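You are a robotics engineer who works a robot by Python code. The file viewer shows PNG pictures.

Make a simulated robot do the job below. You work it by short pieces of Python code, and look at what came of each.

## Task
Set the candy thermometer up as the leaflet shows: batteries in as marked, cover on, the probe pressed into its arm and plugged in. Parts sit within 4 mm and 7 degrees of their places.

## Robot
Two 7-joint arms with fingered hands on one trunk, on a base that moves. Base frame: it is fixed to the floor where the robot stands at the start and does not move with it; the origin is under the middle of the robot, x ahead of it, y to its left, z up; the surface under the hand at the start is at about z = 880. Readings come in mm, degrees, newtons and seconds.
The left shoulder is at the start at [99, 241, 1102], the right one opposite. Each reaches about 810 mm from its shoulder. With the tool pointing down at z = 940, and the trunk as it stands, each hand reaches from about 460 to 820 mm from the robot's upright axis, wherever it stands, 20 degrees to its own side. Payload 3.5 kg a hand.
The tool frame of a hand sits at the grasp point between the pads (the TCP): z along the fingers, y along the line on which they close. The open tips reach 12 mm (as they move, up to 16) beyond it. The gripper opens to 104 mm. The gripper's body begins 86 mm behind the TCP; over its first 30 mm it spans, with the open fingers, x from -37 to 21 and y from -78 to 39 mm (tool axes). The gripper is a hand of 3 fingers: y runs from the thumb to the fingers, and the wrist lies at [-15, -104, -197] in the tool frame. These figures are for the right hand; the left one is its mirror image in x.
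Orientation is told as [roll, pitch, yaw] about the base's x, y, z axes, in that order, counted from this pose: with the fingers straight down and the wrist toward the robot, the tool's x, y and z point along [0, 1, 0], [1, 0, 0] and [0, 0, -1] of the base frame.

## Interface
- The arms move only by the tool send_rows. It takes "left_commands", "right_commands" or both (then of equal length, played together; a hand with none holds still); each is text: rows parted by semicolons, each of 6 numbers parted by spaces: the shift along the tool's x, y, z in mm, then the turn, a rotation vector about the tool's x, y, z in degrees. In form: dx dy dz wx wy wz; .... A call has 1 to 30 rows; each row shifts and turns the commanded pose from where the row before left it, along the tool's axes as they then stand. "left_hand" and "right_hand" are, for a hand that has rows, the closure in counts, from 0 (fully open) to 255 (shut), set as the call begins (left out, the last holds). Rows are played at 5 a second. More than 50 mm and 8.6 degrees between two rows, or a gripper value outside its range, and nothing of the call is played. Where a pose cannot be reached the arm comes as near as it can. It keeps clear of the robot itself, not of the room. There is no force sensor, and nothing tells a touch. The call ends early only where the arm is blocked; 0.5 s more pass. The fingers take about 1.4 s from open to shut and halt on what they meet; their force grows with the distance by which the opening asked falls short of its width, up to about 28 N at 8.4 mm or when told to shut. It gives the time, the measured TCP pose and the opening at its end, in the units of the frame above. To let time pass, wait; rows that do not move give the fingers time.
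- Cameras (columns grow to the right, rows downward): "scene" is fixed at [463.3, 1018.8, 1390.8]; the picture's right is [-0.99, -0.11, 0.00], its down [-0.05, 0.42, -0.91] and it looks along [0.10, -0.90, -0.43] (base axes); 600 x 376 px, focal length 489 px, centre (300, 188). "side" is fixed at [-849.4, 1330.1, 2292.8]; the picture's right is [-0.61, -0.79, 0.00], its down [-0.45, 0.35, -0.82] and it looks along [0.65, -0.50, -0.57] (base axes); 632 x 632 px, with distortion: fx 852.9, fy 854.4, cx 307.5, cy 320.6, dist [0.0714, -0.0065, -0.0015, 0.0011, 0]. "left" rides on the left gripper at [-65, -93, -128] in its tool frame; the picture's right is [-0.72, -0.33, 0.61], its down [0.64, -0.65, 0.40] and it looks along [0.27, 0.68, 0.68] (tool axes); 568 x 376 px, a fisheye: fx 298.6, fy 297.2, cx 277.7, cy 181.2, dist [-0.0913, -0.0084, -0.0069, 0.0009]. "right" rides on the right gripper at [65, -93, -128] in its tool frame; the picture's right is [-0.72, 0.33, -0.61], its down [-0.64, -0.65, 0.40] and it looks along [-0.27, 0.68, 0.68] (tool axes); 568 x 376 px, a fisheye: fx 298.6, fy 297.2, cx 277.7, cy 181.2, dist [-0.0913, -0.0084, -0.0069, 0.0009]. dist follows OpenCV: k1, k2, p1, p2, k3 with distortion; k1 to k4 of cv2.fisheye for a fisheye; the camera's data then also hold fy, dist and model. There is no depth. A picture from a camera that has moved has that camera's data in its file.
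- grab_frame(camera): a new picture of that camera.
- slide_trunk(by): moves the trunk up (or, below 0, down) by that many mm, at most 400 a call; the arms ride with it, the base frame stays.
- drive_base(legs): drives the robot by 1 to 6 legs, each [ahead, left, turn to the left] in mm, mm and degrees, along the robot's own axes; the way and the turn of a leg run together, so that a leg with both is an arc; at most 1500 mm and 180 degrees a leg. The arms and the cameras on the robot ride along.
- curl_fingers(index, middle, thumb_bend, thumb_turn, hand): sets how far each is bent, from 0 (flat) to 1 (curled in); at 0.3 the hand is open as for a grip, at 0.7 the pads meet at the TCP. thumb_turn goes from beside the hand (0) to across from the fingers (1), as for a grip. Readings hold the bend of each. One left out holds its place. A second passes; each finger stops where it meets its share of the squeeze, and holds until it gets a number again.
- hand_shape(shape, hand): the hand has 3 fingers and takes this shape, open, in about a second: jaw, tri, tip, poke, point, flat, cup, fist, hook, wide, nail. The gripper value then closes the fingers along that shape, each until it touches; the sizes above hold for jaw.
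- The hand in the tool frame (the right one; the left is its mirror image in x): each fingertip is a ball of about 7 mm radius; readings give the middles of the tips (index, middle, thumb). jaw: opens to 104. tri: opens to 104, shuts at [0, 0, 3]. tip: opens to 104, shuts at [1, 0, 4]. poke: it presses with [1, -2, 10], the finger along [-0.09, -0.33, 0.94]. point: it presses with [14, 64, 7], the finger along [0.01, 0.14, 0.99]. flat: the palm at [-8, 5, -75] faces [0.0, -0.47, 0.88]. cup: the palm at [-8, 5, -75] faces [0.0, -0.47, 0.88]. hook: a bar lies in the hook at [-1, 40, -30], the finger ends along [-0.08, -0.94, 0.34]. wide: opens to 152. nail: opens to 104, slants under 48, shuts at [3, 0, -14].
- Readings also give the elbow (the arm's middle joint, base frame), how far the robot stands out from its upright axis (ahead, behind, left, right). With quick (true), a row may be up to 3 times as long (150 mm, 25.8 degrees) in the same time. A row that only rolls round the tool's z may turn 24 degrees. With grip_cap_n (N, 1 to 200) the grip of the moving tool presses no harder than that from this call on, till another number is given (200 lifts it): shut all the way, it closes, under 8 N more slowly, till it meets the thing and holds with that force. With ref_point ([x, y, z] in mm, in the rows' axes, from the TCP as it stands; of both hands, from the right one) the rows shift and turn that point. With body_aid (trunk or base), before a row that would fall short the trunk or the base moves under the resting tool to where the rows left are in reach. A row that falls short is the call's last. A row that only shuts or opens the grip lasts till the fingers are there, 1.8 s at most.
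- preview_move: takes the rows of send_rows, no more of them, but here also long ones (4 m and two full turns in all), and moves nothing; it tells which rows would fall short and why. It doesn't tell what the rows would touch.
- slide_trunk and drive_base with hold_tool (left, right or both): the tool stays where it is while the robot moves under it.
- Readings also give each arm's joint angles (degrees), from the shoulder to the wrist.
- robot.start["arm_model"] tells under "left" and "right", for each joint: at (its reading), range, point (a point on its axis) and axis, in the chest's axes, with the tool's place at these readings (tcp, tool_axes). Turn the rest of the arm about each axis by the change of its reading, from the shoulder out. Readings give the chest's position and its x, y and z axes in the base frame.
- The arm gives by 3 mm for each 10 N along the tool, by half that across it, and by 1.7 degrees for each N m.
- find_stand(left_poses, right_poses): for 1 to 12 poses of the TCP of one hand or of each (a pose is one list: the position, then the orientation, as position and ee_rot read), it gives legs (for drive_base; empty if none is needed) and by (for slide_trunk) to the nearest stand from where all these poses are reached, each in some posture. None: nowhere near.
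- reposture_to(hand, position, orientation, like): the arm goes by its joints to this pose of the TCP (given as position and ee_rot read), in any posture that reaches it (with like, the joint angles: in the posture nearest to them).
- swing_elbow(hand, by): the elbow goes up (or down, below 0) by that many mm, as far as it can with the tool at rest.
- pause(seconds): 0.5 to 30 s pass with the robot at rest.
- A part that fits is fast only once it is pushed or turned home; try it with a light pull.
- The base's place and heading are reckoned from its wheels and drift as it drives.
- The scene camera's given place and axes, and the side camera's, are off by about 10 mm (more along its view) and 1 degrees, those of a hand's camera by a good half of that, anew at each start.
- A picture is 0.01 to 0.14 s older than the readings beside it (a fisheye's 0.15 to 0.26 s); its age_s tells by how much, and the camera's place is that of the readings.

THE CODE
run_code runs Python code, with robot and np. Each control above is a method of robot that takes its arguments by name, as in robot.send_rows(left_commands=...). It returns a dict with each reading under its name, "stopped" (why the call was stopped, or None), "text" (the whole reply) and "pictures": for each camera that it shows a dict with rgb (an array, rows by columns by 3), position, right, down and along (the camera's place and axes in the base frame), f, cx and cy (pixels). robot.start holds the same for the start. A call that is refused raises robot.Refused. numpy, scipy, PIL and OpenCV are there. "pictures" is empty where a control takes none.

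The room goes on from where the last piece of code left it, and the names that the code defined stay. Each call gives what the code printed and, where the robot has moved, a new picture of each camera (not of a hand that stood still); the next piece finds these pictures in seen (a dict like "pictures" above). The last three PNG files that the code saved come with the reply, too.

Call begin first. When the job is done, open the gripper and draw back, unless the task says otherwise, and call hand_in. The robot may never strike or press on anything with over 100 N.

Request:
begin()

```text
The code runs in /workdir/runs/start0.
t: 0.0
left_position: [415.5, 360.5, 1166.1]
left_ee_rot: [-0.1, 0.0, 0.0]
left_gripper_width: 103.5
left_shape: jaw
left_bend: [0.3, 0.3, 0.3, 0.97]
left_fingertips: [[-6.6, 57.4, 3.0], [10.5, 58.8, 4.3], [0.0, -58.7, 2.7]]
left_joint angles: [111.5, 69.9, -39.7, 114.6, 91.0, -115.2, 40.7]
left_elbow: [215.7, 513.7, 1143.6]
right_position: [488.9, -40.4, 1227.0]
right_ee_rot: [0.0, 0.1, 0.0]
right_gripper_width: 103.5
right_shape: jaw
right_bend: [0.3, 0.3, 0.3, 0.97]
right_fingertips: [[5.5, 57.9, 3.5], [-10.1, 59.1, 4.2], [-0.2, -58.6, 2.2]]
right_joint angles: [134.6, 13.6, -65.9, 84.4, -97.8, 112.1, -111.7]
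right_elbow: [345.8, -285.3, 1267.7]
trunk travel left (down, up): [-200.0, 554.0]
robot x, y, heading: [-2.9, 1.6, 0.3]
stands out: [565.0, 240.0, 591.0, 357.0]
chest position: [80.4, -0.8, 1106.0]
chest axes: [[0.9752, 0.0, -0.2213], [0.0, 1.0, 0.0], [0.2213, 0.0, 0.9752]]
at 0 s; pictures: scene, right, left, side
```

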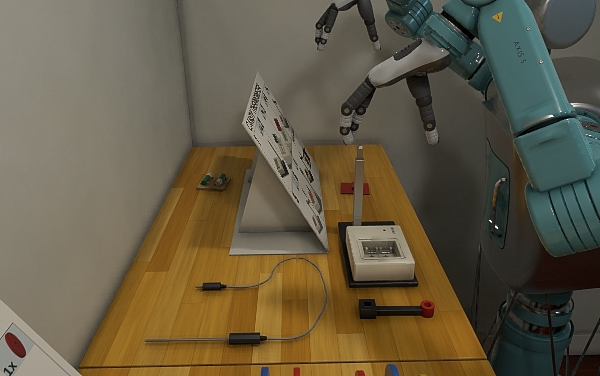

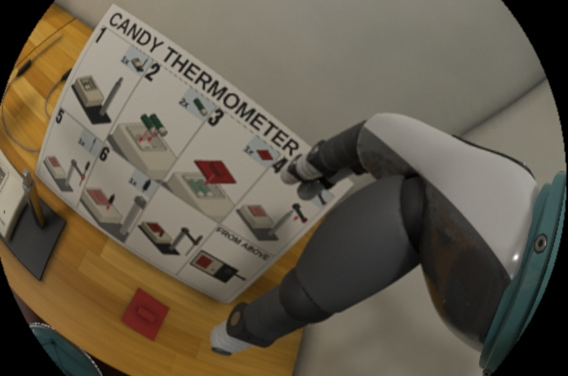

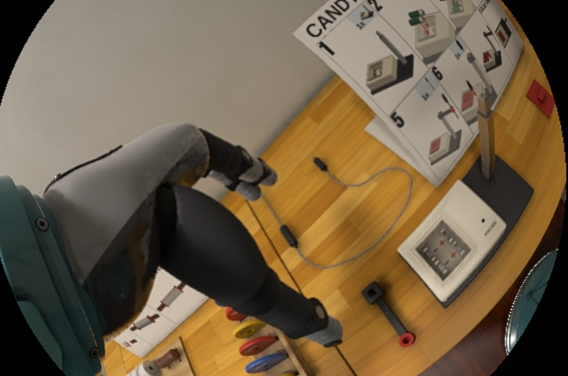

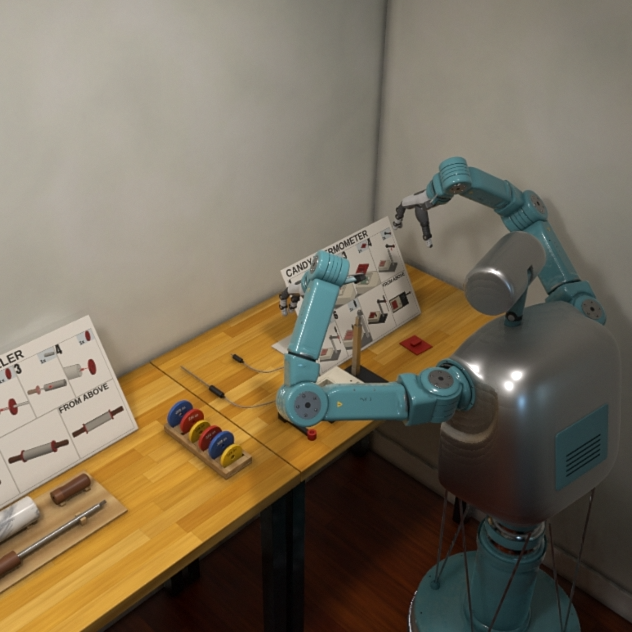

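```python
import cv2, numpy as np
from PIL import Image
print(robot.start.keys())
P=robot.start['pictures']
for k,v in P.items():
    print(k,{kk:(vv if kk!='rgb' else vv.shape) for kk,vv in v.items()})
def crop(img,box,s,name):
    x0,y0,x1,y1=box
    im=cv2.resize(img[y0:y1,x0:x1],None,fx=s,fy=s,interpolation=cv2.INTER_CUBIC)
    Image.fromarray(im).save(name)
crop(P['right']['rgb'],(20,0,360,320),3.5,'a.png')
crop(P['scene']['rgb'],(130,60,470,376),3.5,'b.png')
crop(P['left']['rgb'],(270,0,568,376),3,'c.png')
print(robot.start['arm_model'])
```

```text
dict_keys(['stopped', 'text', 't', 'left_position', 'left_ee_rot', 'left_gripper_width', 'left_shape', 'left_bend', 'left_fingertips', 'left_joint angles', 'left_elbow', 'right_position', 'right_ee_rot', 'right_gripper_width', 'right_shape', 'right_bend', 'right_fingertips', 'right_joint angles', 'right_elbow', 'trunk travel left (down, up)', 'robot x, y, heading', 'stands out', 'chest position', 'chest axes', 'pictures', 'arm_model'])
scene {'position': array([ 463.3, 1018.8, 1390.8]), 'right': array([-0.9941, -0.1088,  0.    ]), 'down': array([-0.0463,  0.4228, -0.905 ]), 'along': array([ 0.0984, -0.8997, -0.4254]), 'f': 489.0, 'cx': 300.0, 'cy': 188.0, 'age_s': 0.042, 'rgb': (376, 600, 3)}
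right {'position': array([ 397.4,   23.6, 1354.2]), 'right': array([ 0.3258, -0.7197,  0.6132]), 'down': array([-0.653 , -0.6402, -0.4046]), 'along': array([ 0.6837, -0.2686, -0.6785]), 'f': 298.6, 'cx': 277.7, 'cy': 181.2, 'fy': 297.2, 'dist': array([-0.0913, -0.0084, -0.0069,  0.0009]), 'model': 'fisheye', 'age_s': 0.182, 'rgb': (376, 568, 3)}
left {'position': array([ 323.5,  294. , 1293.6]), 'right': array([-0.3253, -0.7195, -0.6136]), 'down': array([-0.6519,  0.6407, -0.4056]), 'along': array([ 0.6849,  0.2681, -0.6775]), 'f': 298.6, 'cx': 277.7, 'cy': 181.2, 'fy': 297.2, 'dist': array([-0.0913, -0.0084, -0.0069,  0.0009]), 'model': 'fisheye', 'age_s': 0.191, 'rgb': (376, 568, 3)}
side {'position': array([-849.4, 1330.1, 2292.8]), 'right': array([-0.6106, -0.7919,  0.    ]), 'down': array([-0.4542,  0.3502, -0.8192]), 'along': array([ 0.6487, -0.5002, -0.5735]), 'f': 852.9, 'cx': 307.5, 'cy': 320.6, 'fy': 854.4, 'dist': array([ 0.0714, -0.0065, -0.0015,  0.0011,  0.    ]), 'model': 'radial', 'age_s': 0.03, 'rgb': (632, 632, 3)}
{'left': {'at': [111.54, 69.94, -39.73, 114.56, 91.0, -115.17, 40.66], 'range': [[-66.0, 170.0], [-23.0, 147.0], [-147.0, 147.0], [2.0, 144.0], [-164.0, 164.0], [-115.0, 115.0], [-172.0, 172.0]], 'point': [[20.0, 173.5, 0.0], [20.0, 240.5, 0.0], [48.9, 325.5, 11.4], [124.2, 517.5, 64.9], [146.4, 486.9, 150.5], [168.8, 375.3, 301.7], [210.8, 375.3, 266.2]], 'axis': [[0.0, -1.0, 0.0], [-0.3672, 0.0, 0.9301], [-0.3191, -0.9393, -0.126], [0.9066, -0.2638, -0.3293], [-0.1185, 0.5898, -0.7988], [-0.4208, -0.7585, -0.4976], [-0.7636, 0.0, 0.6457]], 'slides': [False, False, False, False, False, False, False], 'tcp': [314.3, 360.2, 132.5], 'tool_axes': [[0.0, 1.0, 0.0], [0.9752, 0.0, 0.2213], [0.2213, 0.0, -0.9752]]}, 'right': {'at': [134.58, 13.57, -65.95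, 84.43, -97.76, 112.09, -111.75], 'range': [[-66.0, 170.0], [-23.0, 147.0], [-147.0, 147.0], [2.0, 144.0], [-164.0, 164.0], [-115.0, 115.0], [-172.0, 172.0]], 'point': [[20.0, -173.5, 0.0], [20.0, -240.5, 0.0], [82.7, -261.8, 61.7], [225.0, -285.8, 218.4], [239.3, -218.3, 281.7], [226.9, -55.4, 377.3], [268.9, -55.4, 341.8]], 'axis': [[0.0, -1.0, 0.0], [0.7019, 0.0, -0.7123], [0.6924, -0.2347, 0.6823], [-0.7091, -0.3962, 0.5833], [-0.0655, 0.8607, 0.5049], [-0.5999, 0.3704, -0.7092], [0.7635, 0.0, -0.6458]], 'slides': [False, False, False, False, False, False, False], 'tcp': [372.4, -40.3, 208.0], 'tool_axes': [[-0.0001, 1.0, -0.0001], [0.9752, 0.0001, 0.2211], [0.2211, 0.0, -0.9752]]}}
at 0 s; pictures: a.png, b.png, c.png
```

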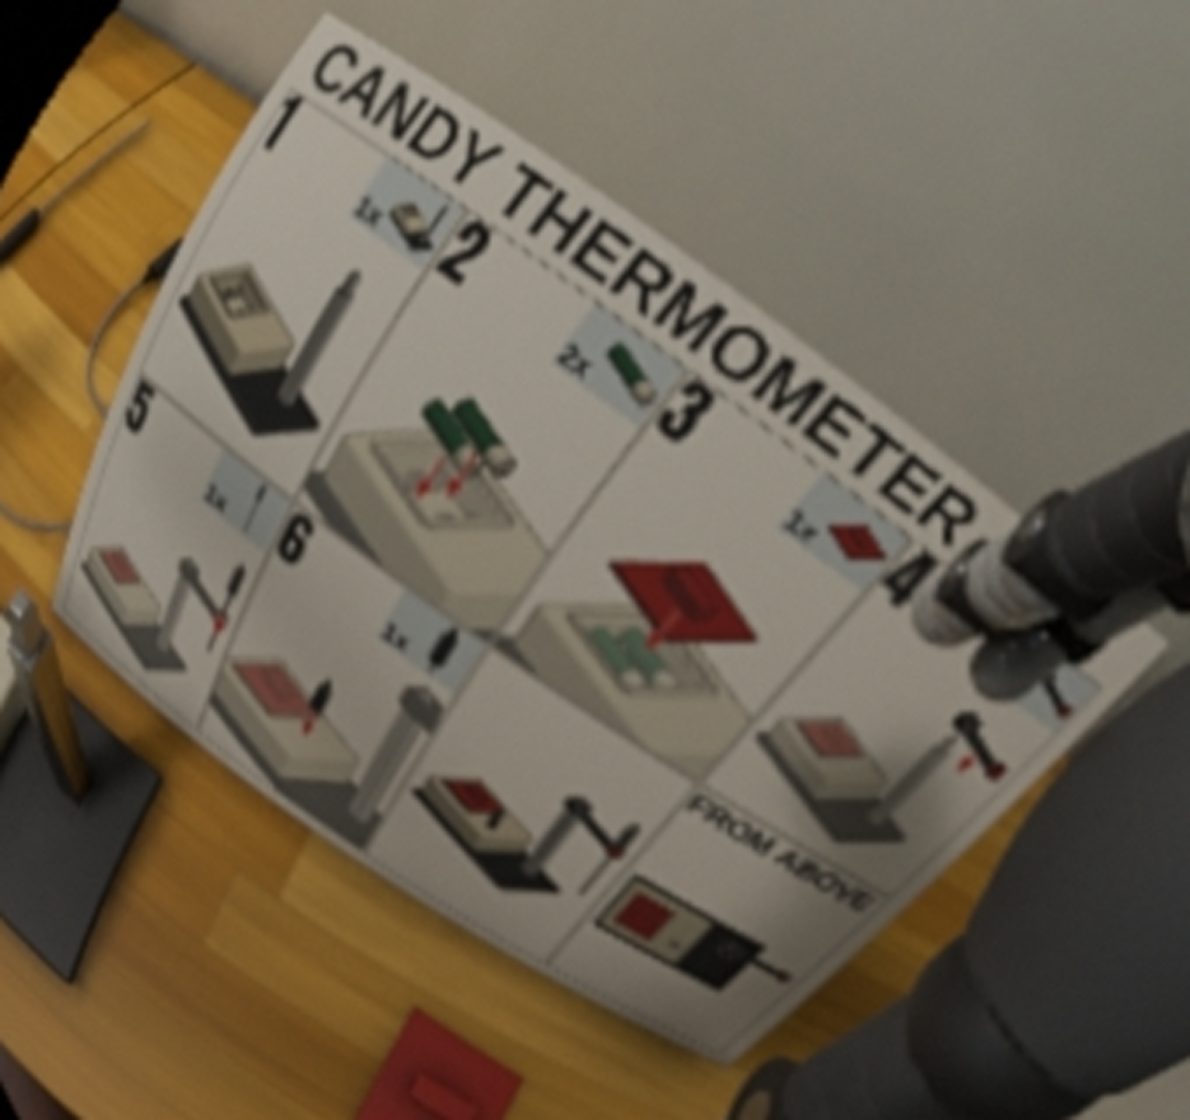

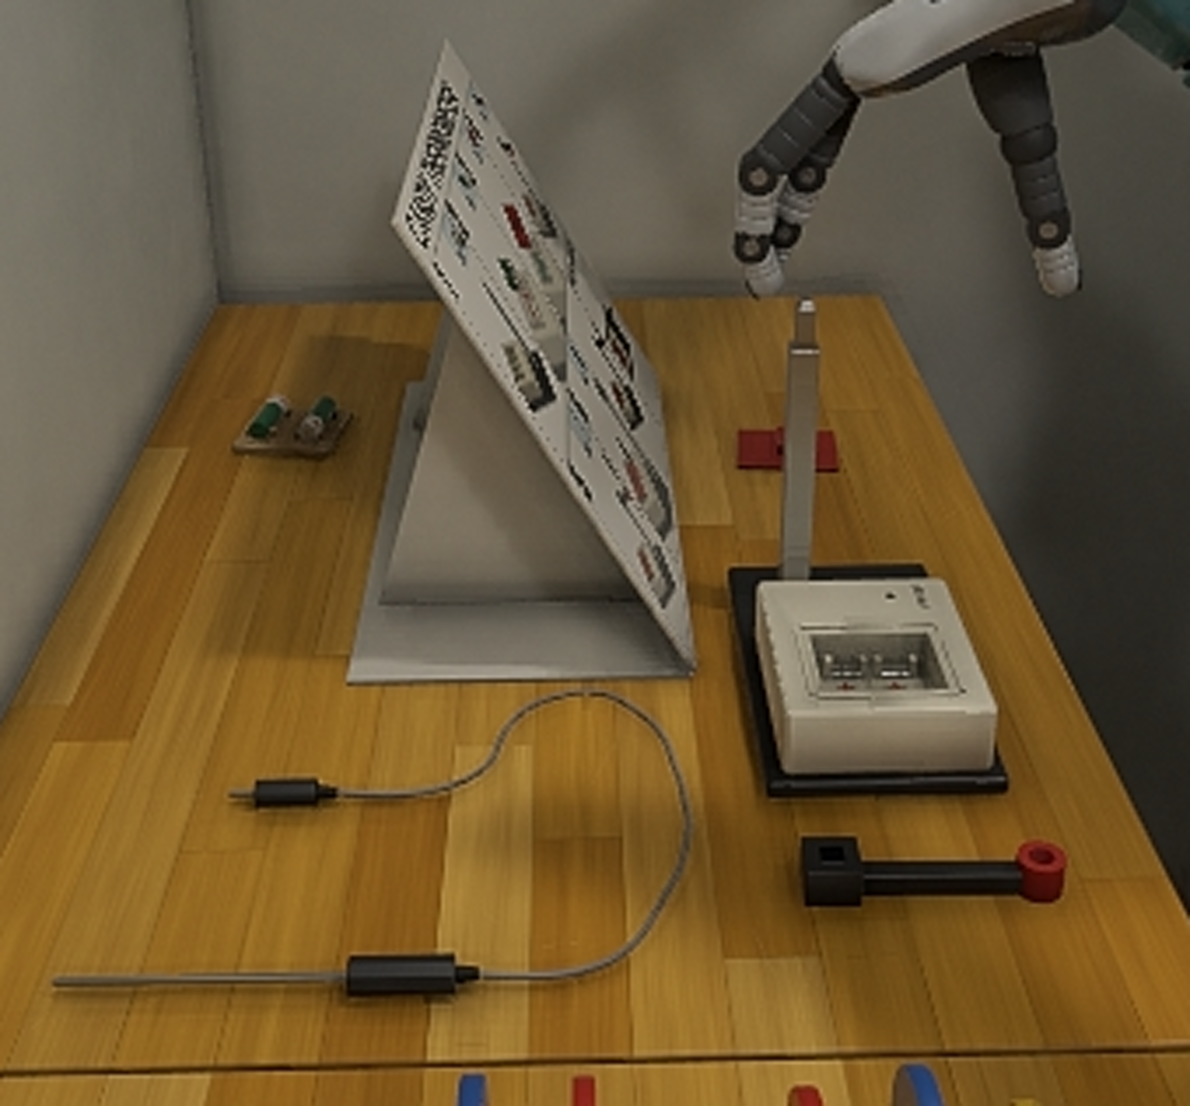

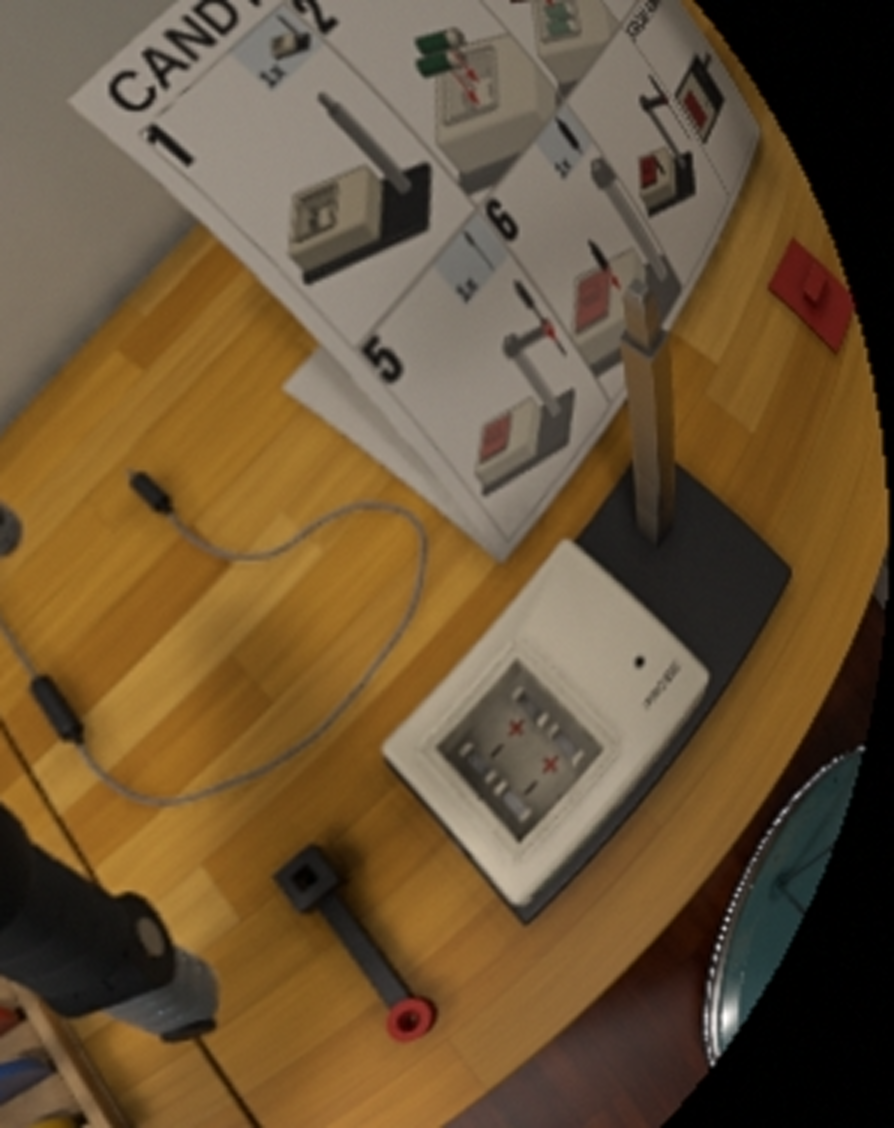

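```python
from scipy.spatial.transform import Rotation as Rot
from scipy.optimize import least_squares
np.set_printoptions(precision=1,suppress=True,linewidth=160)
R0=np.array([[0,1,0],[1,0,0],[0,0,-1.]]).T
def rpy2R(r): return Rot.from_euler('xyz',r,degrees=True).as_matrix()@R0
def R2rpy(R): return Rot.from_matrix(R@R0.T).as_euler('xyz',degrees=True)
def camR(c):
    M=np.array([c['right'],c['down'],c['along']]).T
    u,_,vt=np.linalg.svd(M); return u@vt
def proj(c,X):
    X=np.atleast_2d(np.array(X,float)); p=(X-c['position'])@camR(c)
    fx=c['f'];fy=c.get('fy',fx);m=c.get('model')
    if m=='fisheye':
        r=np.hypot(p[:,0],p[:,1])+1e-12; th=np.arctan2(r,p[:,2]);k=c['dist']
        td=th*(1+k[0]*th**2+k[1]*th**4+k[2]*th**6+k[3]*th**8)
        x=td*p[:,0]/r;y=td*p[:,1]/r
    else:
        x=p[:,0]/p[:,2];y=p[:,1]/p[:,2]
        if m:
            k1,k2,p1,p2,k3=c['dist'];r2=x*x+y*y;s=1+k1*r2+k2*r2**2+k3*r2**3
            x,y=x*s+2*p1*x*y+p2*(r2+2*x*x),y*s+p1*(r2+2*y*y)+2*p2*x*y
    return np.stack([fx*x+c['cx'],fy*y+c['cy']],1)
def ray(c,uv):
    fx=c['f'];fy=c.get('fy',fx);m=c.get('model')
    x=(uv[0]-c['cx'])/fx;y=(uv[1]-c['cy'])/fy
    if m=='fisheye':
        td=np.hypot(x,y)+1e-12;th=td;k=c['dist']
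        for i in range(30):
            f=th*(1+k[0]*th**2+k[1]*th**4+k[2]*th**6+k[3]*th**8)-td
            df=1+3*k[0]*th**2+5*k[1]*th**4+7*k[2]*th**6+9*k[3]*th**8
            th-=f/df
        d=np.array([np.sin(th)*x/td,np.sin(th)*y/td,np.cos(th)])
    elif m:
        K=np.array([[fx,0,c['cx']],[0,fy,c['cy']],[0,0,1]])
        q=cv2.undistortPoints(np.array([[uv]],float),K,np.array(c['dist']))[0,0]
        d=np.array([q[0],q[1],1])
    else: d=np.array([x,y,1])
    d=camR(c)@d; return d/np.linalg.norm(d)
def onz(c,uv,z):
    d=ray(c,uv);return c['position']+d*(z-c['position'][2])/d[2]
def tri(obs):
    A=np.zeros((3,3));b=np.zeros(3)
    for c,uv in obs:
        d=ray(c,uv);M=np.eye(3)-np.outer(d,d);A+=M;b+=M@c['position']
    X=np.linalg.solve(A,b)
    return X,[float(np.linalg.norm(proj(c,X)[0]-uv)) for c,uv in obs]
S=P['scene'];L=P['left'];Rr=P['right']
def sb(u,v): return (130+u/3.5-.36,60+v/3.5-.36)
def lb(u,v): return (270+u/3-.33,v/3-.33)
def rb(u,v): return (20+u/3.5-.36,v/3.5-.36)
for n,uv,z in [('bat1',sb(268,415),895),('bat2',sb(318,415),895),('cover',sb(788,450),883),('plug',sb(285,792),886),('probe',sb(400,975),888),('probetip',sb(55,982),884),('armsq',sb(832,852),900),('armring',sb(1042,855),900),('leafbase front',sb(695,672),880),('leafbase back',sb(348,683),880),('tableedge',sb(1180,910),880),('tableedge2',sb(882,297),880),('wall corner',sb(218,303),880)]:
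    print(n,onz(S,uv,z))
print('post top',tri([(S,sb(806,303)),(L,lb(638,285)),(Rr,rb(22,600))]))
print('leaf TL',tri([(S,sb(392,220)),(L,lb(70,102)),(Rr,rb(328,14))]))
print('leaf BL',tri([(S,sb(695,668)),(L,lb(503,560)),(Rr,rb(55,605))]))
print('leaf BR',tri([(L,lb(760,135)),(Rr,rb(728,1065))]))
print('leaf TR',tri([(S,sb(447,40)),(Rr,rb(1165,640))]))
print('jack',tri([(S,sb(890,596)),(L,lb(640,662))]))
print('armsq',tri([(S,sb(832,852)),(L,lb(303,878))]))
print('armring',tri([(S,sb(1042,855)),(L,lb(408,1020))]))
print('cover',tri([(L,lb(817,285)),(Rr,(146,313))]))
```

```text
bat1 [816.4 -61.4 895. ]
bat2 [781.  -65.3 895. ]
cover [447.8 -68.6 883. ]
plug [687.9 357.1 886. ]
probe [605.  477.5 888. ]
probetip [748.9 493.  884. ]
armsq [425.3 392.  900. ]
armring [331.8 383.9 900. ]
leafbase front [496.3 218.6 880. ]
leafbase back [683.2 250.1 880. ]
tableedge [270.1 390.5 880. ]
tableedge2 [ 369.4 -396.4  880. ]
wall corner [ 936.  -319.4  880. ]
post top (array([ 449.4,  161.2, 1076.3]), [1.9832200955362864, 1.6834595683585256, 1.7464294648121899])
leaf TL (array([ 647.2,  251.4, 1143.5]), [1.3633446940750413, 2.2383102031299753, 3.2703800404141994])
leaf BL (array([499.7, 232.6, 892.4]), [2.125176614635448, 1.390938427293548, 1.0032976027453262])
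leaf BR (array([ 563.6, -187.7,  869.5]), [1.118121938387735, 1.4990985175379001])
leaf TR (array([ 697.4, -156.3, 1145.6]), [1.2577256200411657, 2.146975401795186])
jack (array([397.6, 221.7, 937.5]), [1.7771665471546318, 2.4927789611801456])
armsq (array([429.1, 398.8, 906.6]), [2.30479855620667, 2.357879135469919])
armring (array([337.2, 388.5, 904.2]), [2.934685079056516, 2.8074878991169285])
cover (array([457.2, -62.5, 888.2]), [0.46401389211108696, 0.6118091452643649])
at 0 s; pictures: none, as the robot has not moved
```

```python
import pickle,time
st=dict(robot.start)
def upd(r):
    global st
    for k,v in r.items():
        if k!='pictures': st[k]=v
    if r.get('stopped'): print('STOPPED:',r['stopped'])
    return r
def pose(h): return np.array(st[h+'_position'],float),rpy2R(st[h+'_ee_rot'])
def mkrows(p0,Ra,way,step=30,astep=6):
    rows=[];p=p0.copy();R=Ra.copy()
    for (p1,R1) in way:
        p1=np.array(p1,float)
        rv=Rot.from_matrix(R.T@R1).as_rotvec(degrees=True)
        n=max(1,int(np.ceil(max(np.linalg.norm(p1-p)/step,np.linalg.norm(rv)/astep)-1e-6)))
        dp=(p1-p)/n
        for i in range(n):
            rows.append(np.r_[R.T@dp,rv/n]);R=R@Rot.from_rotvec(rv/n,degrees=True).as_matrix()
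        p=p1;R=R1
    return rows
def fmt(rows): return '; '.join(' '.join('%.3f'%x for x in r) for r in rows)
def asR(o,h):
    if o is None: return pose(h)[1]
    o=np.array(o,float)
    return o if o.shape==(3,3) else rpy2R(o)
def show(h):
    print(h,'pos',np.array(st[h+'_position']),'rot',np.array(st[h+'_ee_rot']),'w',st[h+'_gripper_width'],'J',np.array(st[h+'_joint angles']),'elb',np.array(st[h+'_elbow']))
def prev(h,p,o=None):
    p0,Ra=pose(h);rows=mkrows(p0,Ra,[(p,asR(o,h))],step=1e4,astep=1e4)
    r=robot.preview_move(**{h+'_commands':fmt(rows)});print(r['text'])
def go(h,p,o=None,step=30,astep=6,grip=None,quiet=False,**kw):
    p0,Ra=pose(h);rows=mkrows(p0,Ra,[(p,asR(o,h))],step,astep)
    r=None
    for i in range(0,len(rows),30):
        a={h+'_commands':fmt(rows[i:i+30])};a.update(kw)
        if grip is not None:a[h+'_hand']=int(grip)
        r=upd(robot.send_rows(**a))
        if r.get('stopped'):break
    if not quiet: show(h)
    return r
views=[]
def snap(cam,tag=''):
    r=robot.grab_frame(camera=cam);upd(r)
    c=r['pictures'][cam];c=dict(c);c['cam']=cam;c['tag']=tag
    if cam in('left','right'): c['tp'],c['tR']=pose(cam)
    c['base']=np.array(st['robot x, y, heading'])
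    views.append(c);return c
prev('right',[480,-150,1170],[0,-15,10])
r=go('right',[480,-150,1190],[0,-15,10])
print(r['text'])
c=snap('right','leaflet')
crop(c['rgb'],(0,0,400,376),3,'a.png')
```

```text
every row is in reach
right fingertips at the last pose, as now bent (base frame): [[535.0, -134.0, 1182.0], [539.0, -151.0, 1181.0], [424.0, -160.0, 1152.0]]
STOPPED: stopped in row 4 (right hand): the arm was blocked; the commanded pose is now the measured one
right pos [ 483.7 -102.1 1203.4] rot [ 0.1 -8.7  5.9] w 103.5 J [ 137.3   32.8  -73.   106.2  -94.6   98.9 -112.3] elb [ 317.8 -379.3 1261.7]
t: 1.3
left_position: [415.6, 361.9, 1165.8]
left_ee_rot: [-0.2, 0.0, 0.0]
left_gripper_width: 103.5
left_shape: jaw
left_bend: [0.3, 0.3, 0.3, 0.97]
left_fingertips: [[-6.6, 57.4, 3.0], [10.5, 58.8, 4.3], [0.0, -58.7, 2.7]]
left_joint angles: [111.7, 69.8, -39.7, 114.5, 91.0, -115.3, 40.7]
left_elbow: [215.5, 516.0, 1144.8]
right_position: [483.7, -102.1, 1203.4]
right_ee_rot: [0.1, -8.7, 5.9]
right_gripper_width: 103.5
right_shape: jaw
right_bend: [0.3, 0.3, 0.3, 0.97]
right_fingertips: [[5.5, 57.9, 3.5], [-10.1, 59.1, 4.2], [-0.2, -58.6, 2.2]]
right_joint angles: [137.3, 32.8, -73.0, 106.2, -94.6, 98.9, -112.3]
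right_elbow: [317.8, -379.3, 1261.7]
right joints allow a turn about the tool's z of: [110.0, -50.0]
trunk travel left (down, up): [-199.0, 555.0]
robot x, y, heading: [-2.9, 1.7, 0.3]
stands out: [558.0, 240.0, 592.0, 446.0]
chest position: [79.2, 1.6, 1105.1]
chest axes: [[0.9751, -0.0003, -0.2218], [0.0, 1.0, -0.0013], [0.2218, 0.0013, 0.9751]]
stopped in row 4 (right hand): the arm was blocked; the commanded pose is now the measured one
at 1 s; pictures: scene, right, side, a.png
```

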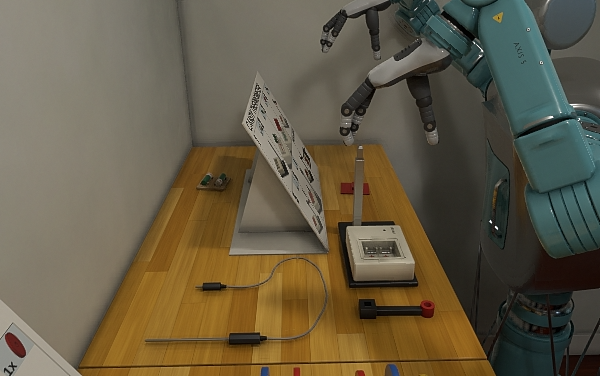

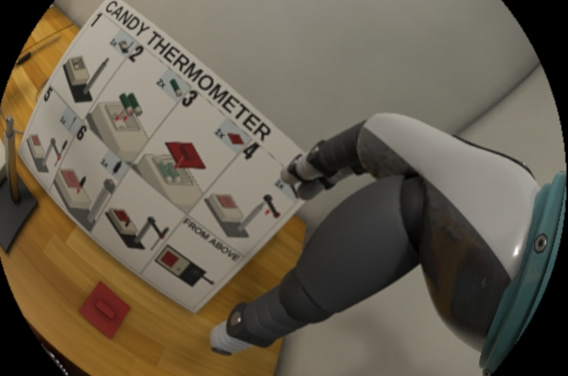

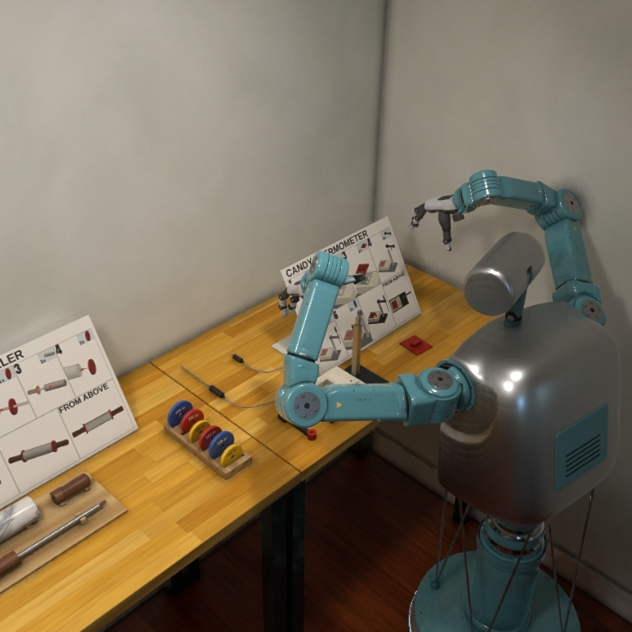

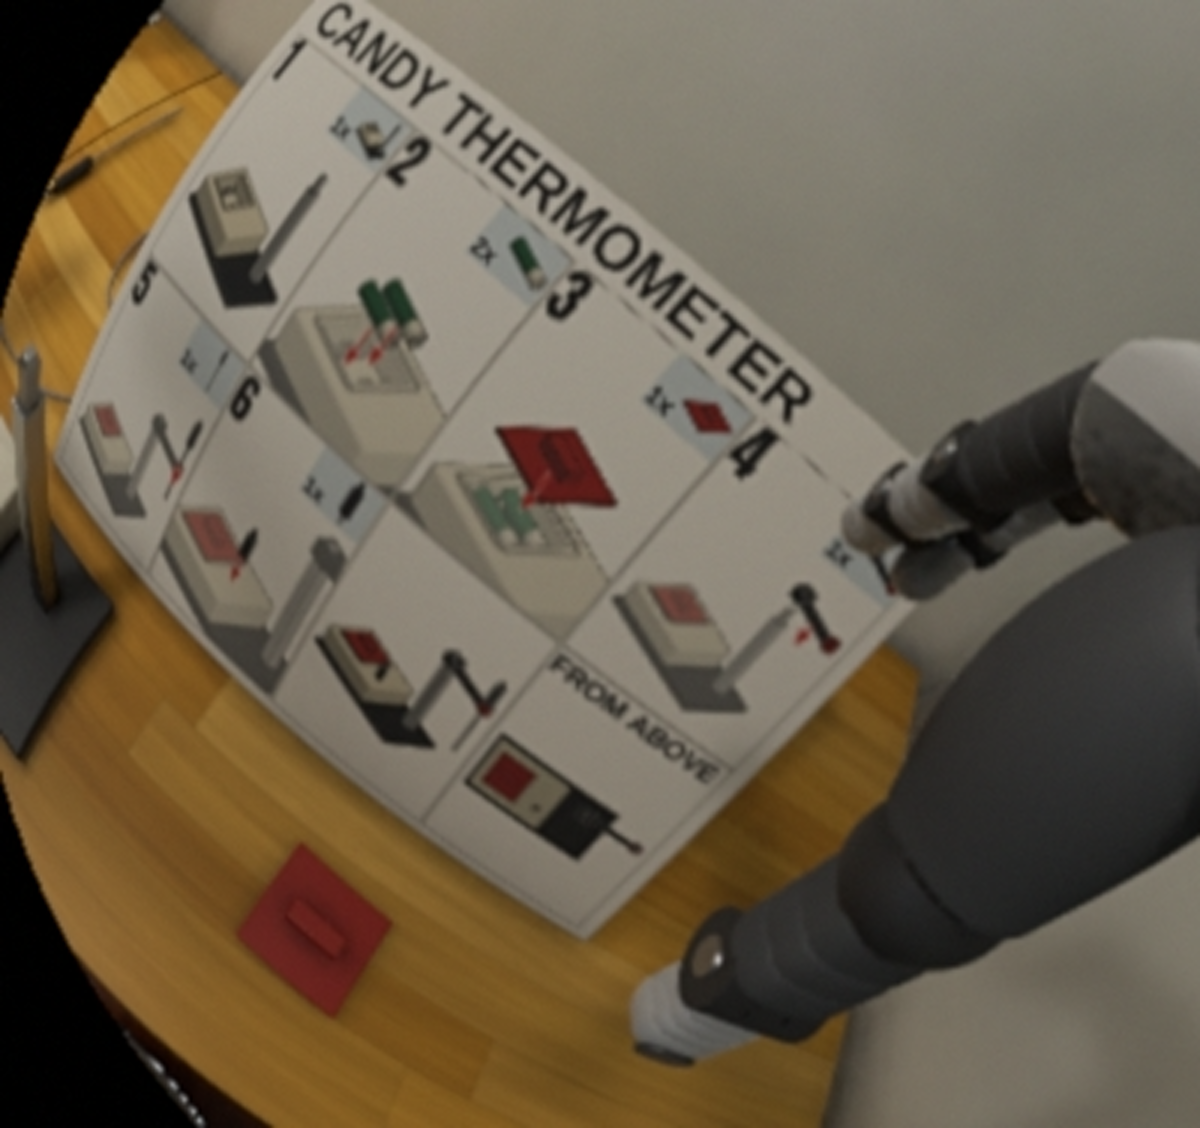

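```python
r=go('right',[489,-30,1227],[0,0,0],step=20)
print(st['stands out'])
AM=robot.start['arm_model']
def chest(s=None):
    s=s or st
    return np.array(s['chest position'],float),np.array(s['chest axes'],float).T
def fk(h,q,ch=None):
    m=AM[h];cp,cR=ch or chest()
    R=np.eye(3);t=np.zeros(3);pts=[];axs=[]
    for i in range(7):
        a=np.array(m['axis'][i]);a=a/np.linalg.norm(a);p=np.array(m['point'][i])
        pts.append(R@p+t);axs.append(R@a)
        Ri=Rot.from_rotvec(a*np.radians(q[i]-m['at'][i])).as_matrix()
        t=R@(p-Ri@p)+t;R=R@Ri
    tcp=R@np.array(m['tcp'])+t;TR=R@np.array(m['tool_axes']).T
    return cp+cR@tcp,cR@TR,np.array([cp+cR@p for p in pts]),np.array([cR@a for a in axs])
for h in('left','right'):
    p,R,pts,ax=fk(h,st[h+'_joint angles']);print(h,p,R2rpy(R),st[h+'_position'],st[h+'_elbow']);print(pts)
    print('tool axes', R.round(2).tolist())
```

```text
right pos [ 486.   -30.6 1226.2] rot [ 0.  -0.1  0.3] w 103.5 J [ 143.    14.6  -78.1   83.7  -88.4  102.8 -110.7] elb [ 323.2 -291.2 1298.5]
[563.0, 240.0, 591.0, 357.0]
left [ 415.6  359.2 1165. ] [ 0.   0.1 -0. ] [415.5, 358.9, 1166.1] [215.2, 516.9, 1141.5]
[[  98.9  173.3 1101.8]
 [  98.9  240.3 1101.9]
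 [ 129.7  325.3 1106.6]
 [ 215.3  517.2 1142. ]
 [ 256.   486.3 1220.3]
 [ 311.5  374.2 1362.4]
 [ 344.5  374.2 1318.4]]
tool axes [[0.0, 1.0, -0.0], [1.0, -0.0, 0.0], [0.0, -0.0, -1.0]]
right [ 487.2  -30.2 1226.1] [-0.1 -0.2  0.3] [486.0, -30.6, 1226.2] [323.2, -291.2, 1298.5]
[[  98.9 -173.7 1101.7]
 [  98.9 -240.7 1101.7]
 [ 165.8 -263.6 1158.2]
 [ 323.3 -289.6 1299.2]
 [ 356.3 -218.5 1350.3]
 [ 382.1  -45.6 1423. ]
 [ 415.4  -45.5 1379.2]]
tool axes [[-0.0, 1.0, 0.0], [1.0, 0.0, -0.0], [-0.0, 0.0, -1.0]]
at 3 s; pictures: scene, right, side
```

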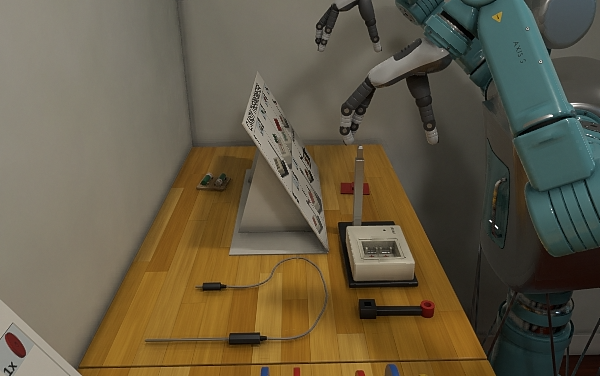

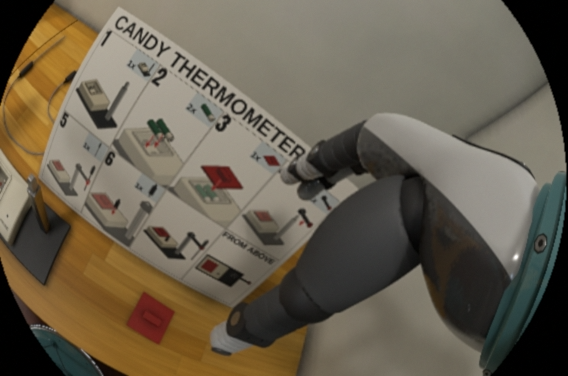

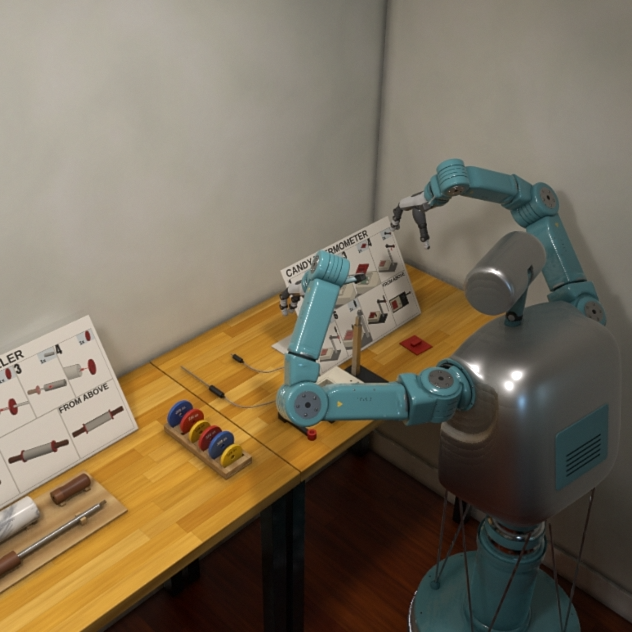

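```python
def warp_plane(c,O,ex,ey,w,h,s):
    # O top-left, ex, ey unit dirs, size in mm, s px/mm
    uu,vv=np.meshgrid(np.arange(int(w*s))/s,np.arange(int(h*s))/s)
    X=np.array(O)+uu[...,None]*np.array(ex)+vv[...,None]*np.array(ey)
    q=proj(c,X.reshape(-1,3)).reshape(uu.shape+(2,)).astype(np.float32)
    return cv2.remap(c['rgb'],q[...,0],q[...,1],cv2.INTER_CUBIC)
def save(im,n): Image.fromarray(im).save(n)
TL=np.array([647,251,1143.]);TR_=np.array([699,-158,1143.]);BL=np.array([499,232,885.])
lex=(TR_-TL)/np.linalg.norm(TR_-TL);ley=(BL-TL);ley-=lex*(ley@lex);ley/=np.linalg.norm(ley)
prev('right',[580,-10,1190],[0,-10,0])
r=go('right',[580,-10,1200],[0,-8,0],step=20)
c=snap('right','leaflet2')
save(warp_plane(c,TL-10*lex-10*ley,lex,ley,440,325,3),'a.png')
save(warp_plane(views[0],TL-10*lex-10*ley,lex,ley,440,325,3),'b.png')
```

```text
every row is in reach
right fingertips at the last pose, as now bent (base frame): [[640.0, -4.0, 1197.0], [641.0, -21.0, 1196.0], [525.0, -10.0, 1178.0]]
right pos [ 583.2   -8.5 1201.3] rot [ 0.1 -8.  -0.1] w 103.5 J [ 137.4    9.4  -84.1   73.6 -101.1   91.  -116.3] elb [ 345.9 -264.2 1273.9]
at 4 s; pictures: scene, right, side, a.png, b.png
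```

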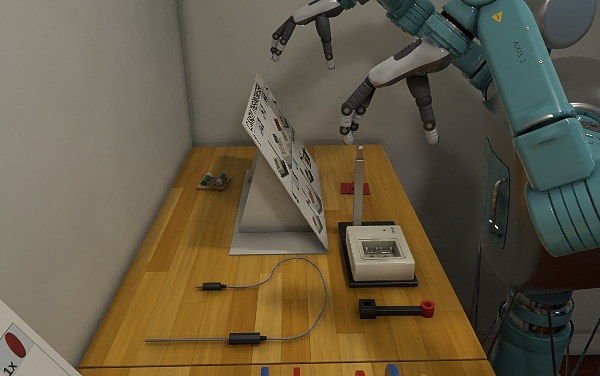

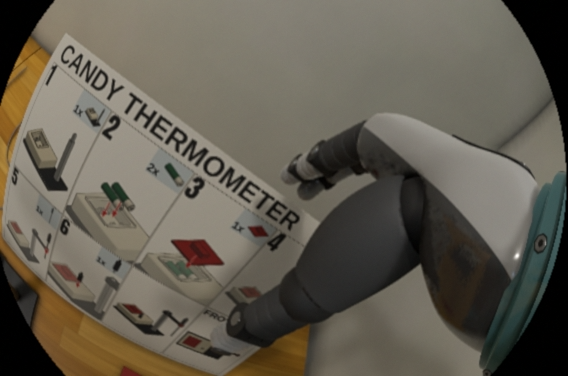

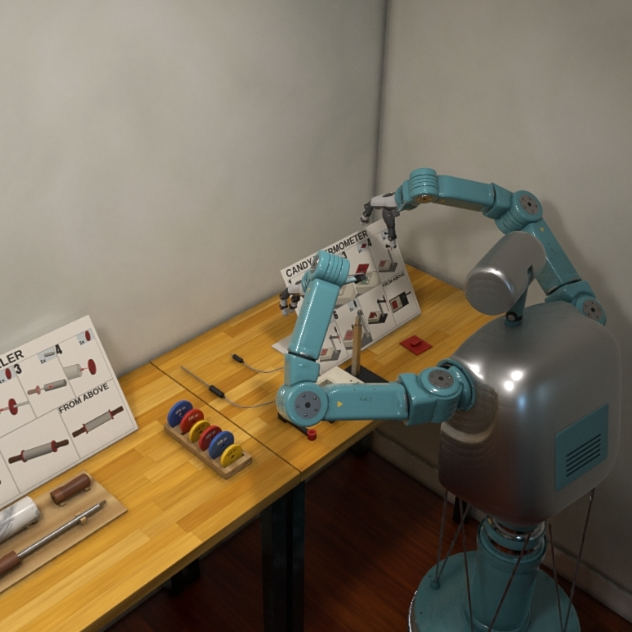

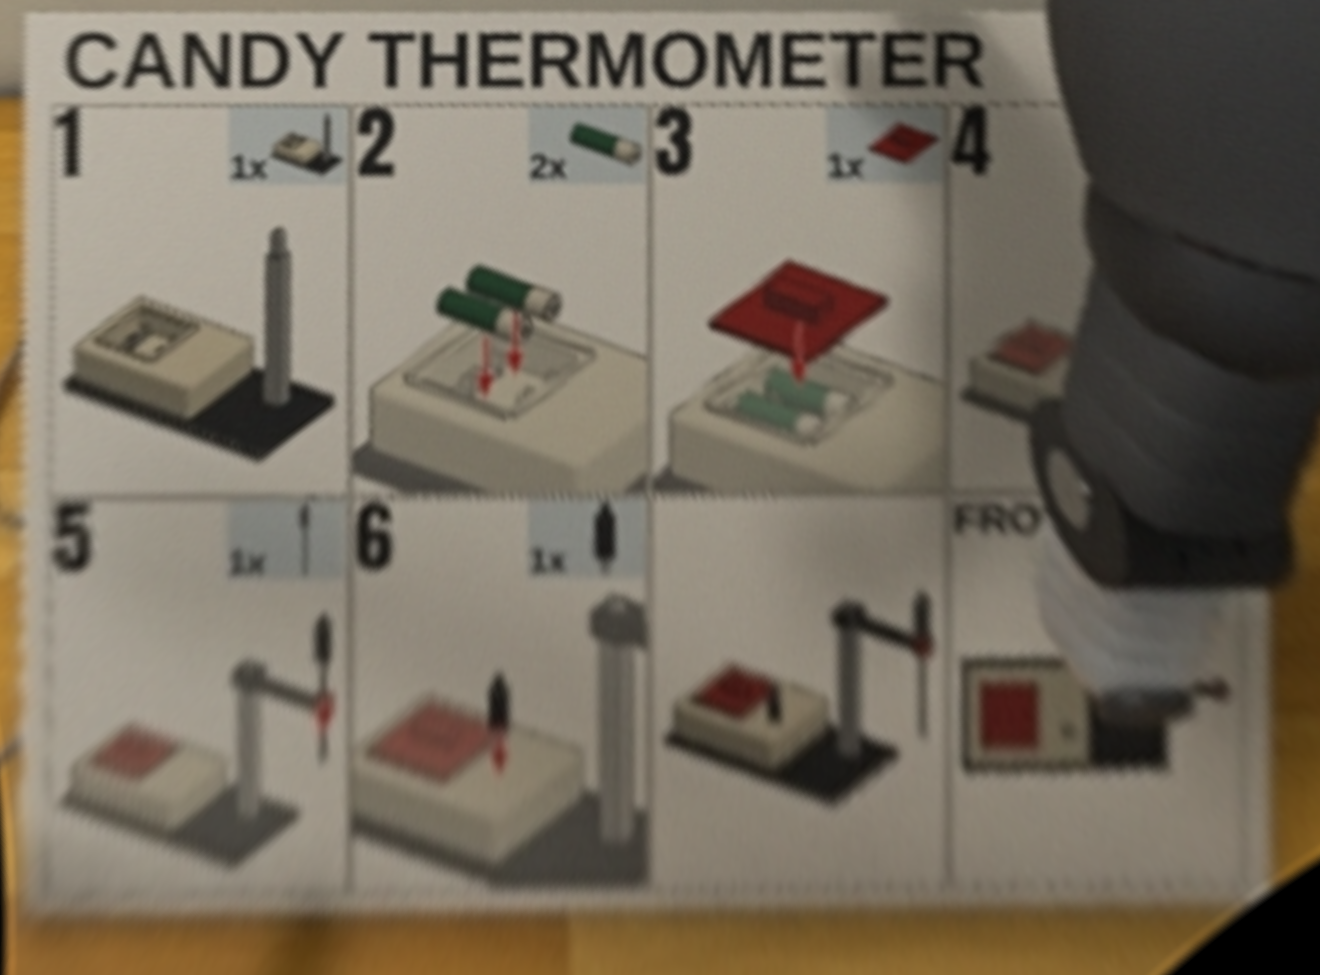

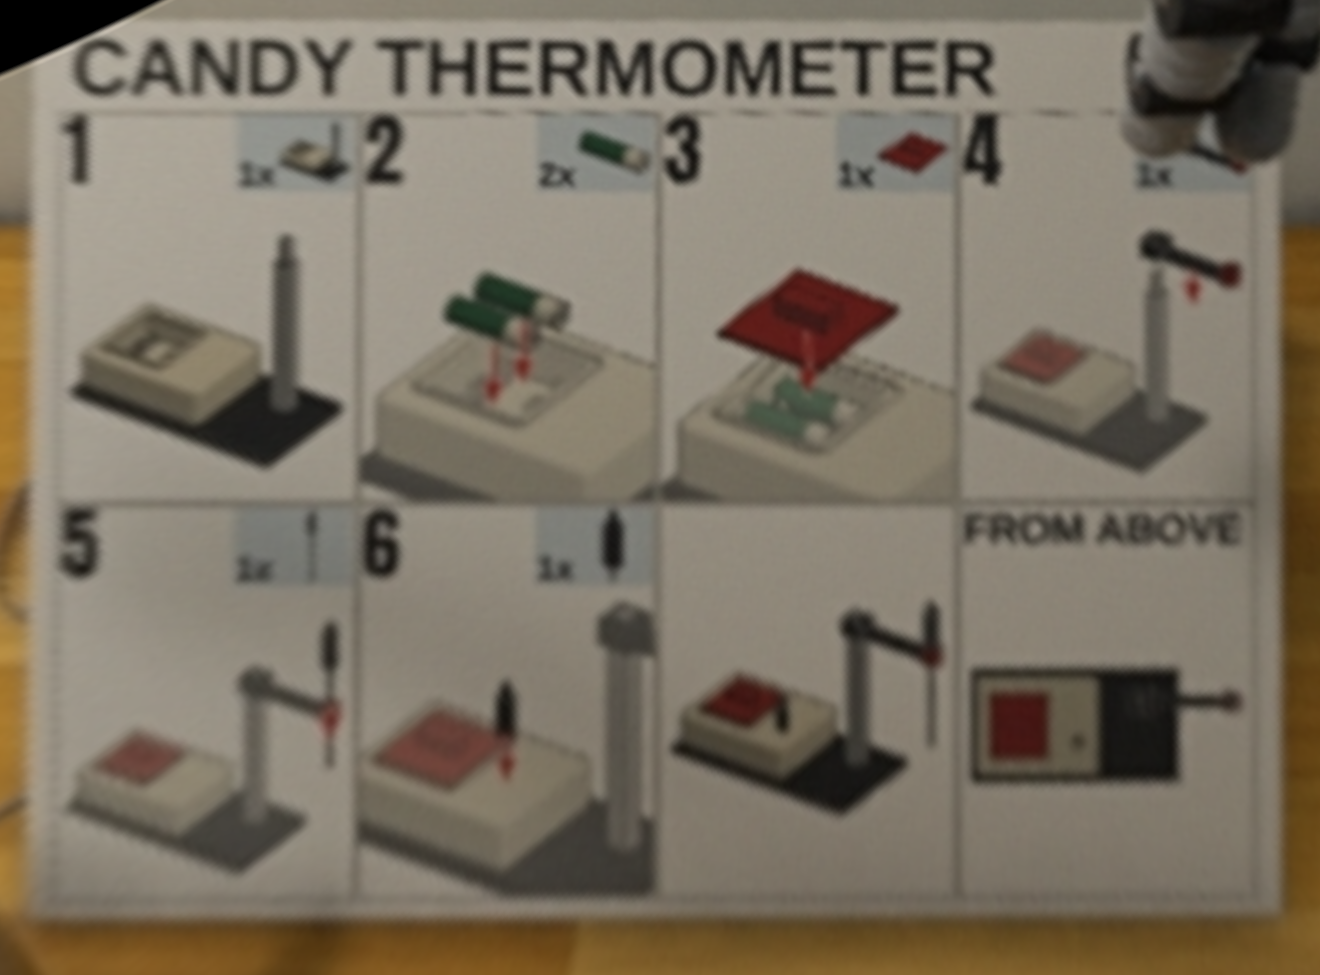

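```python
trunklog=[(st['trunk travel left (down, up)'],st['chest position'],st['chest axes'][0])]
for i in range(2):
    r=upd(robot.slide_trunk(by=100))
    trunklog.append((st['trunk travel left (down, up)'],st['chest position'],st['chest axes'][0]))
    print(trunklog[-1],st['stands out']);show('left');show('right')
```

```text
([-299.0, 455.0], [46.5, 0.5, 1203.3], [0.9915, 0.0, -0.1299]) [656.0, 240.0, 581.0, 312.0]
left pos [ 415.6  360.3 1264.9] rot [0.  0.2 0. ] w 103.5 J [ 103.7   65.1  -39.2  109.3   85.1 -115.2   37.5] elb [ 206.5  506.7 1238.4]
right pos [ 584.5  -11.3 1298.5] rot [ 0.  -8.3 -0.2] w 103.5 J [ 131.6    6.5  -86.9   64.5 -100.8   86.9 -121.9] elb [ 317.6 -244.7 1371.4]
([-399.0, 355.0], [22.7, -1.0, 1303.9], [0.998, 0.0, -0.063]) [656.0, 240.0, 572.0, 301.0]
left pos [ 416.2  359.6 1364.6] rot [-0.1  0.3  0. ] w 103.5 J [  97.3   61.2  -37.6  105.3   80.2 -115.4   34.7] elb [ 202.3  496.7 1335.2]
right pos [ 583.4  -10.6 1398.3] rot [ 0.  -8.3 -0.2] w 103.5 J [ 127.     3.6  -88.6   56.7 -100.4   84.1 -126.4] elb [ 294.5 -232.2 1472.1]
at 8 s; pictures: scene, right, left, side
```

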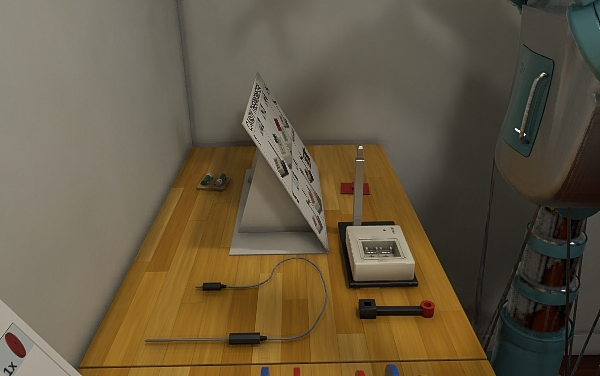

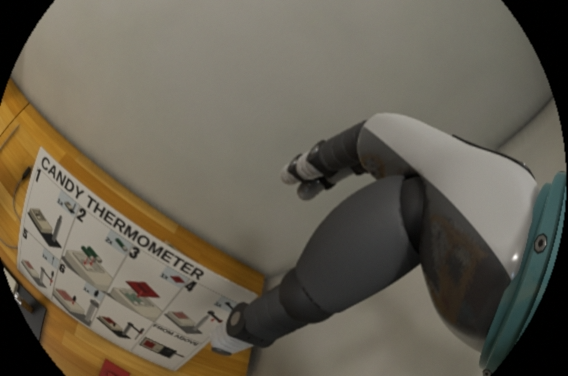

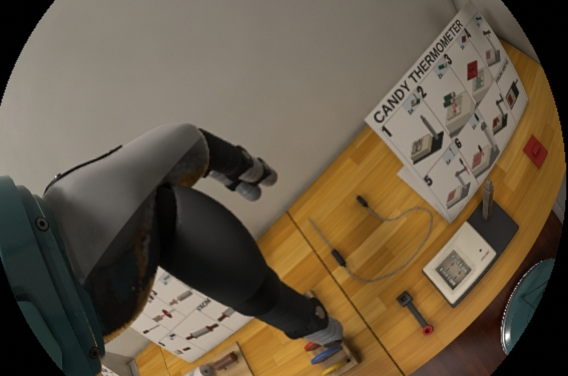

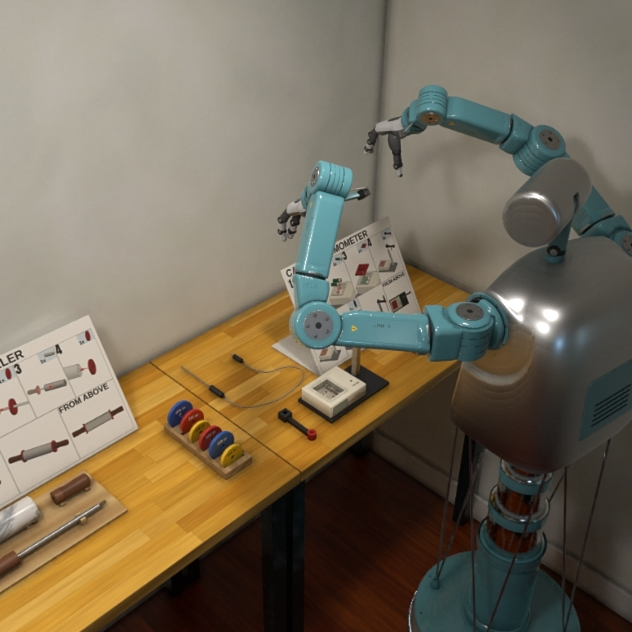

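```python
def settle(h,p,o,tol=0.8,n=2):
    for i in range(n):
        p0,Ra=pose(h)
        e=np.linalg.norm(p0-np.array(p));a=Rot.from_matrix(Ra.T@asR(o,h)).magnitude()*57.3
        if e<tol and a<0.4:break
        go(h,p,o,quiet=True)
prev('left',[450,370,1080],[0,15,0])
r=go('left',[450,370,1080],[0,15,0])
c=snap('left','body1')
def top(c,x0,x1,y0,y1,z,s):
    # picture: up=+x, right=-y
    return warp_plane(c,[x1,y1,z],[0,-1,0],[-1,0,0],y1-y0,x1-x0,s)
save(top(c,300,520,100,440,925,3.5),'a.png')
```

```text
every row is in reach
left fingertips at the last pose, as now bent (base frame): [[506.0, 365.0, 1063.0], [507.0, 382.0, 1062.0], [393.0, 371.0, 1094.0]]
left pos [ 449.5  370.3 1082.7] rot [ 0.  14.7  0. ] w 103.6 J [ 63.9  70.8 -56.  108.7  70.3 -80.1  34.6] elb [ 155.9  518.7 1259. ]
at 10 s; pictures: scene, left, side, a.png
```

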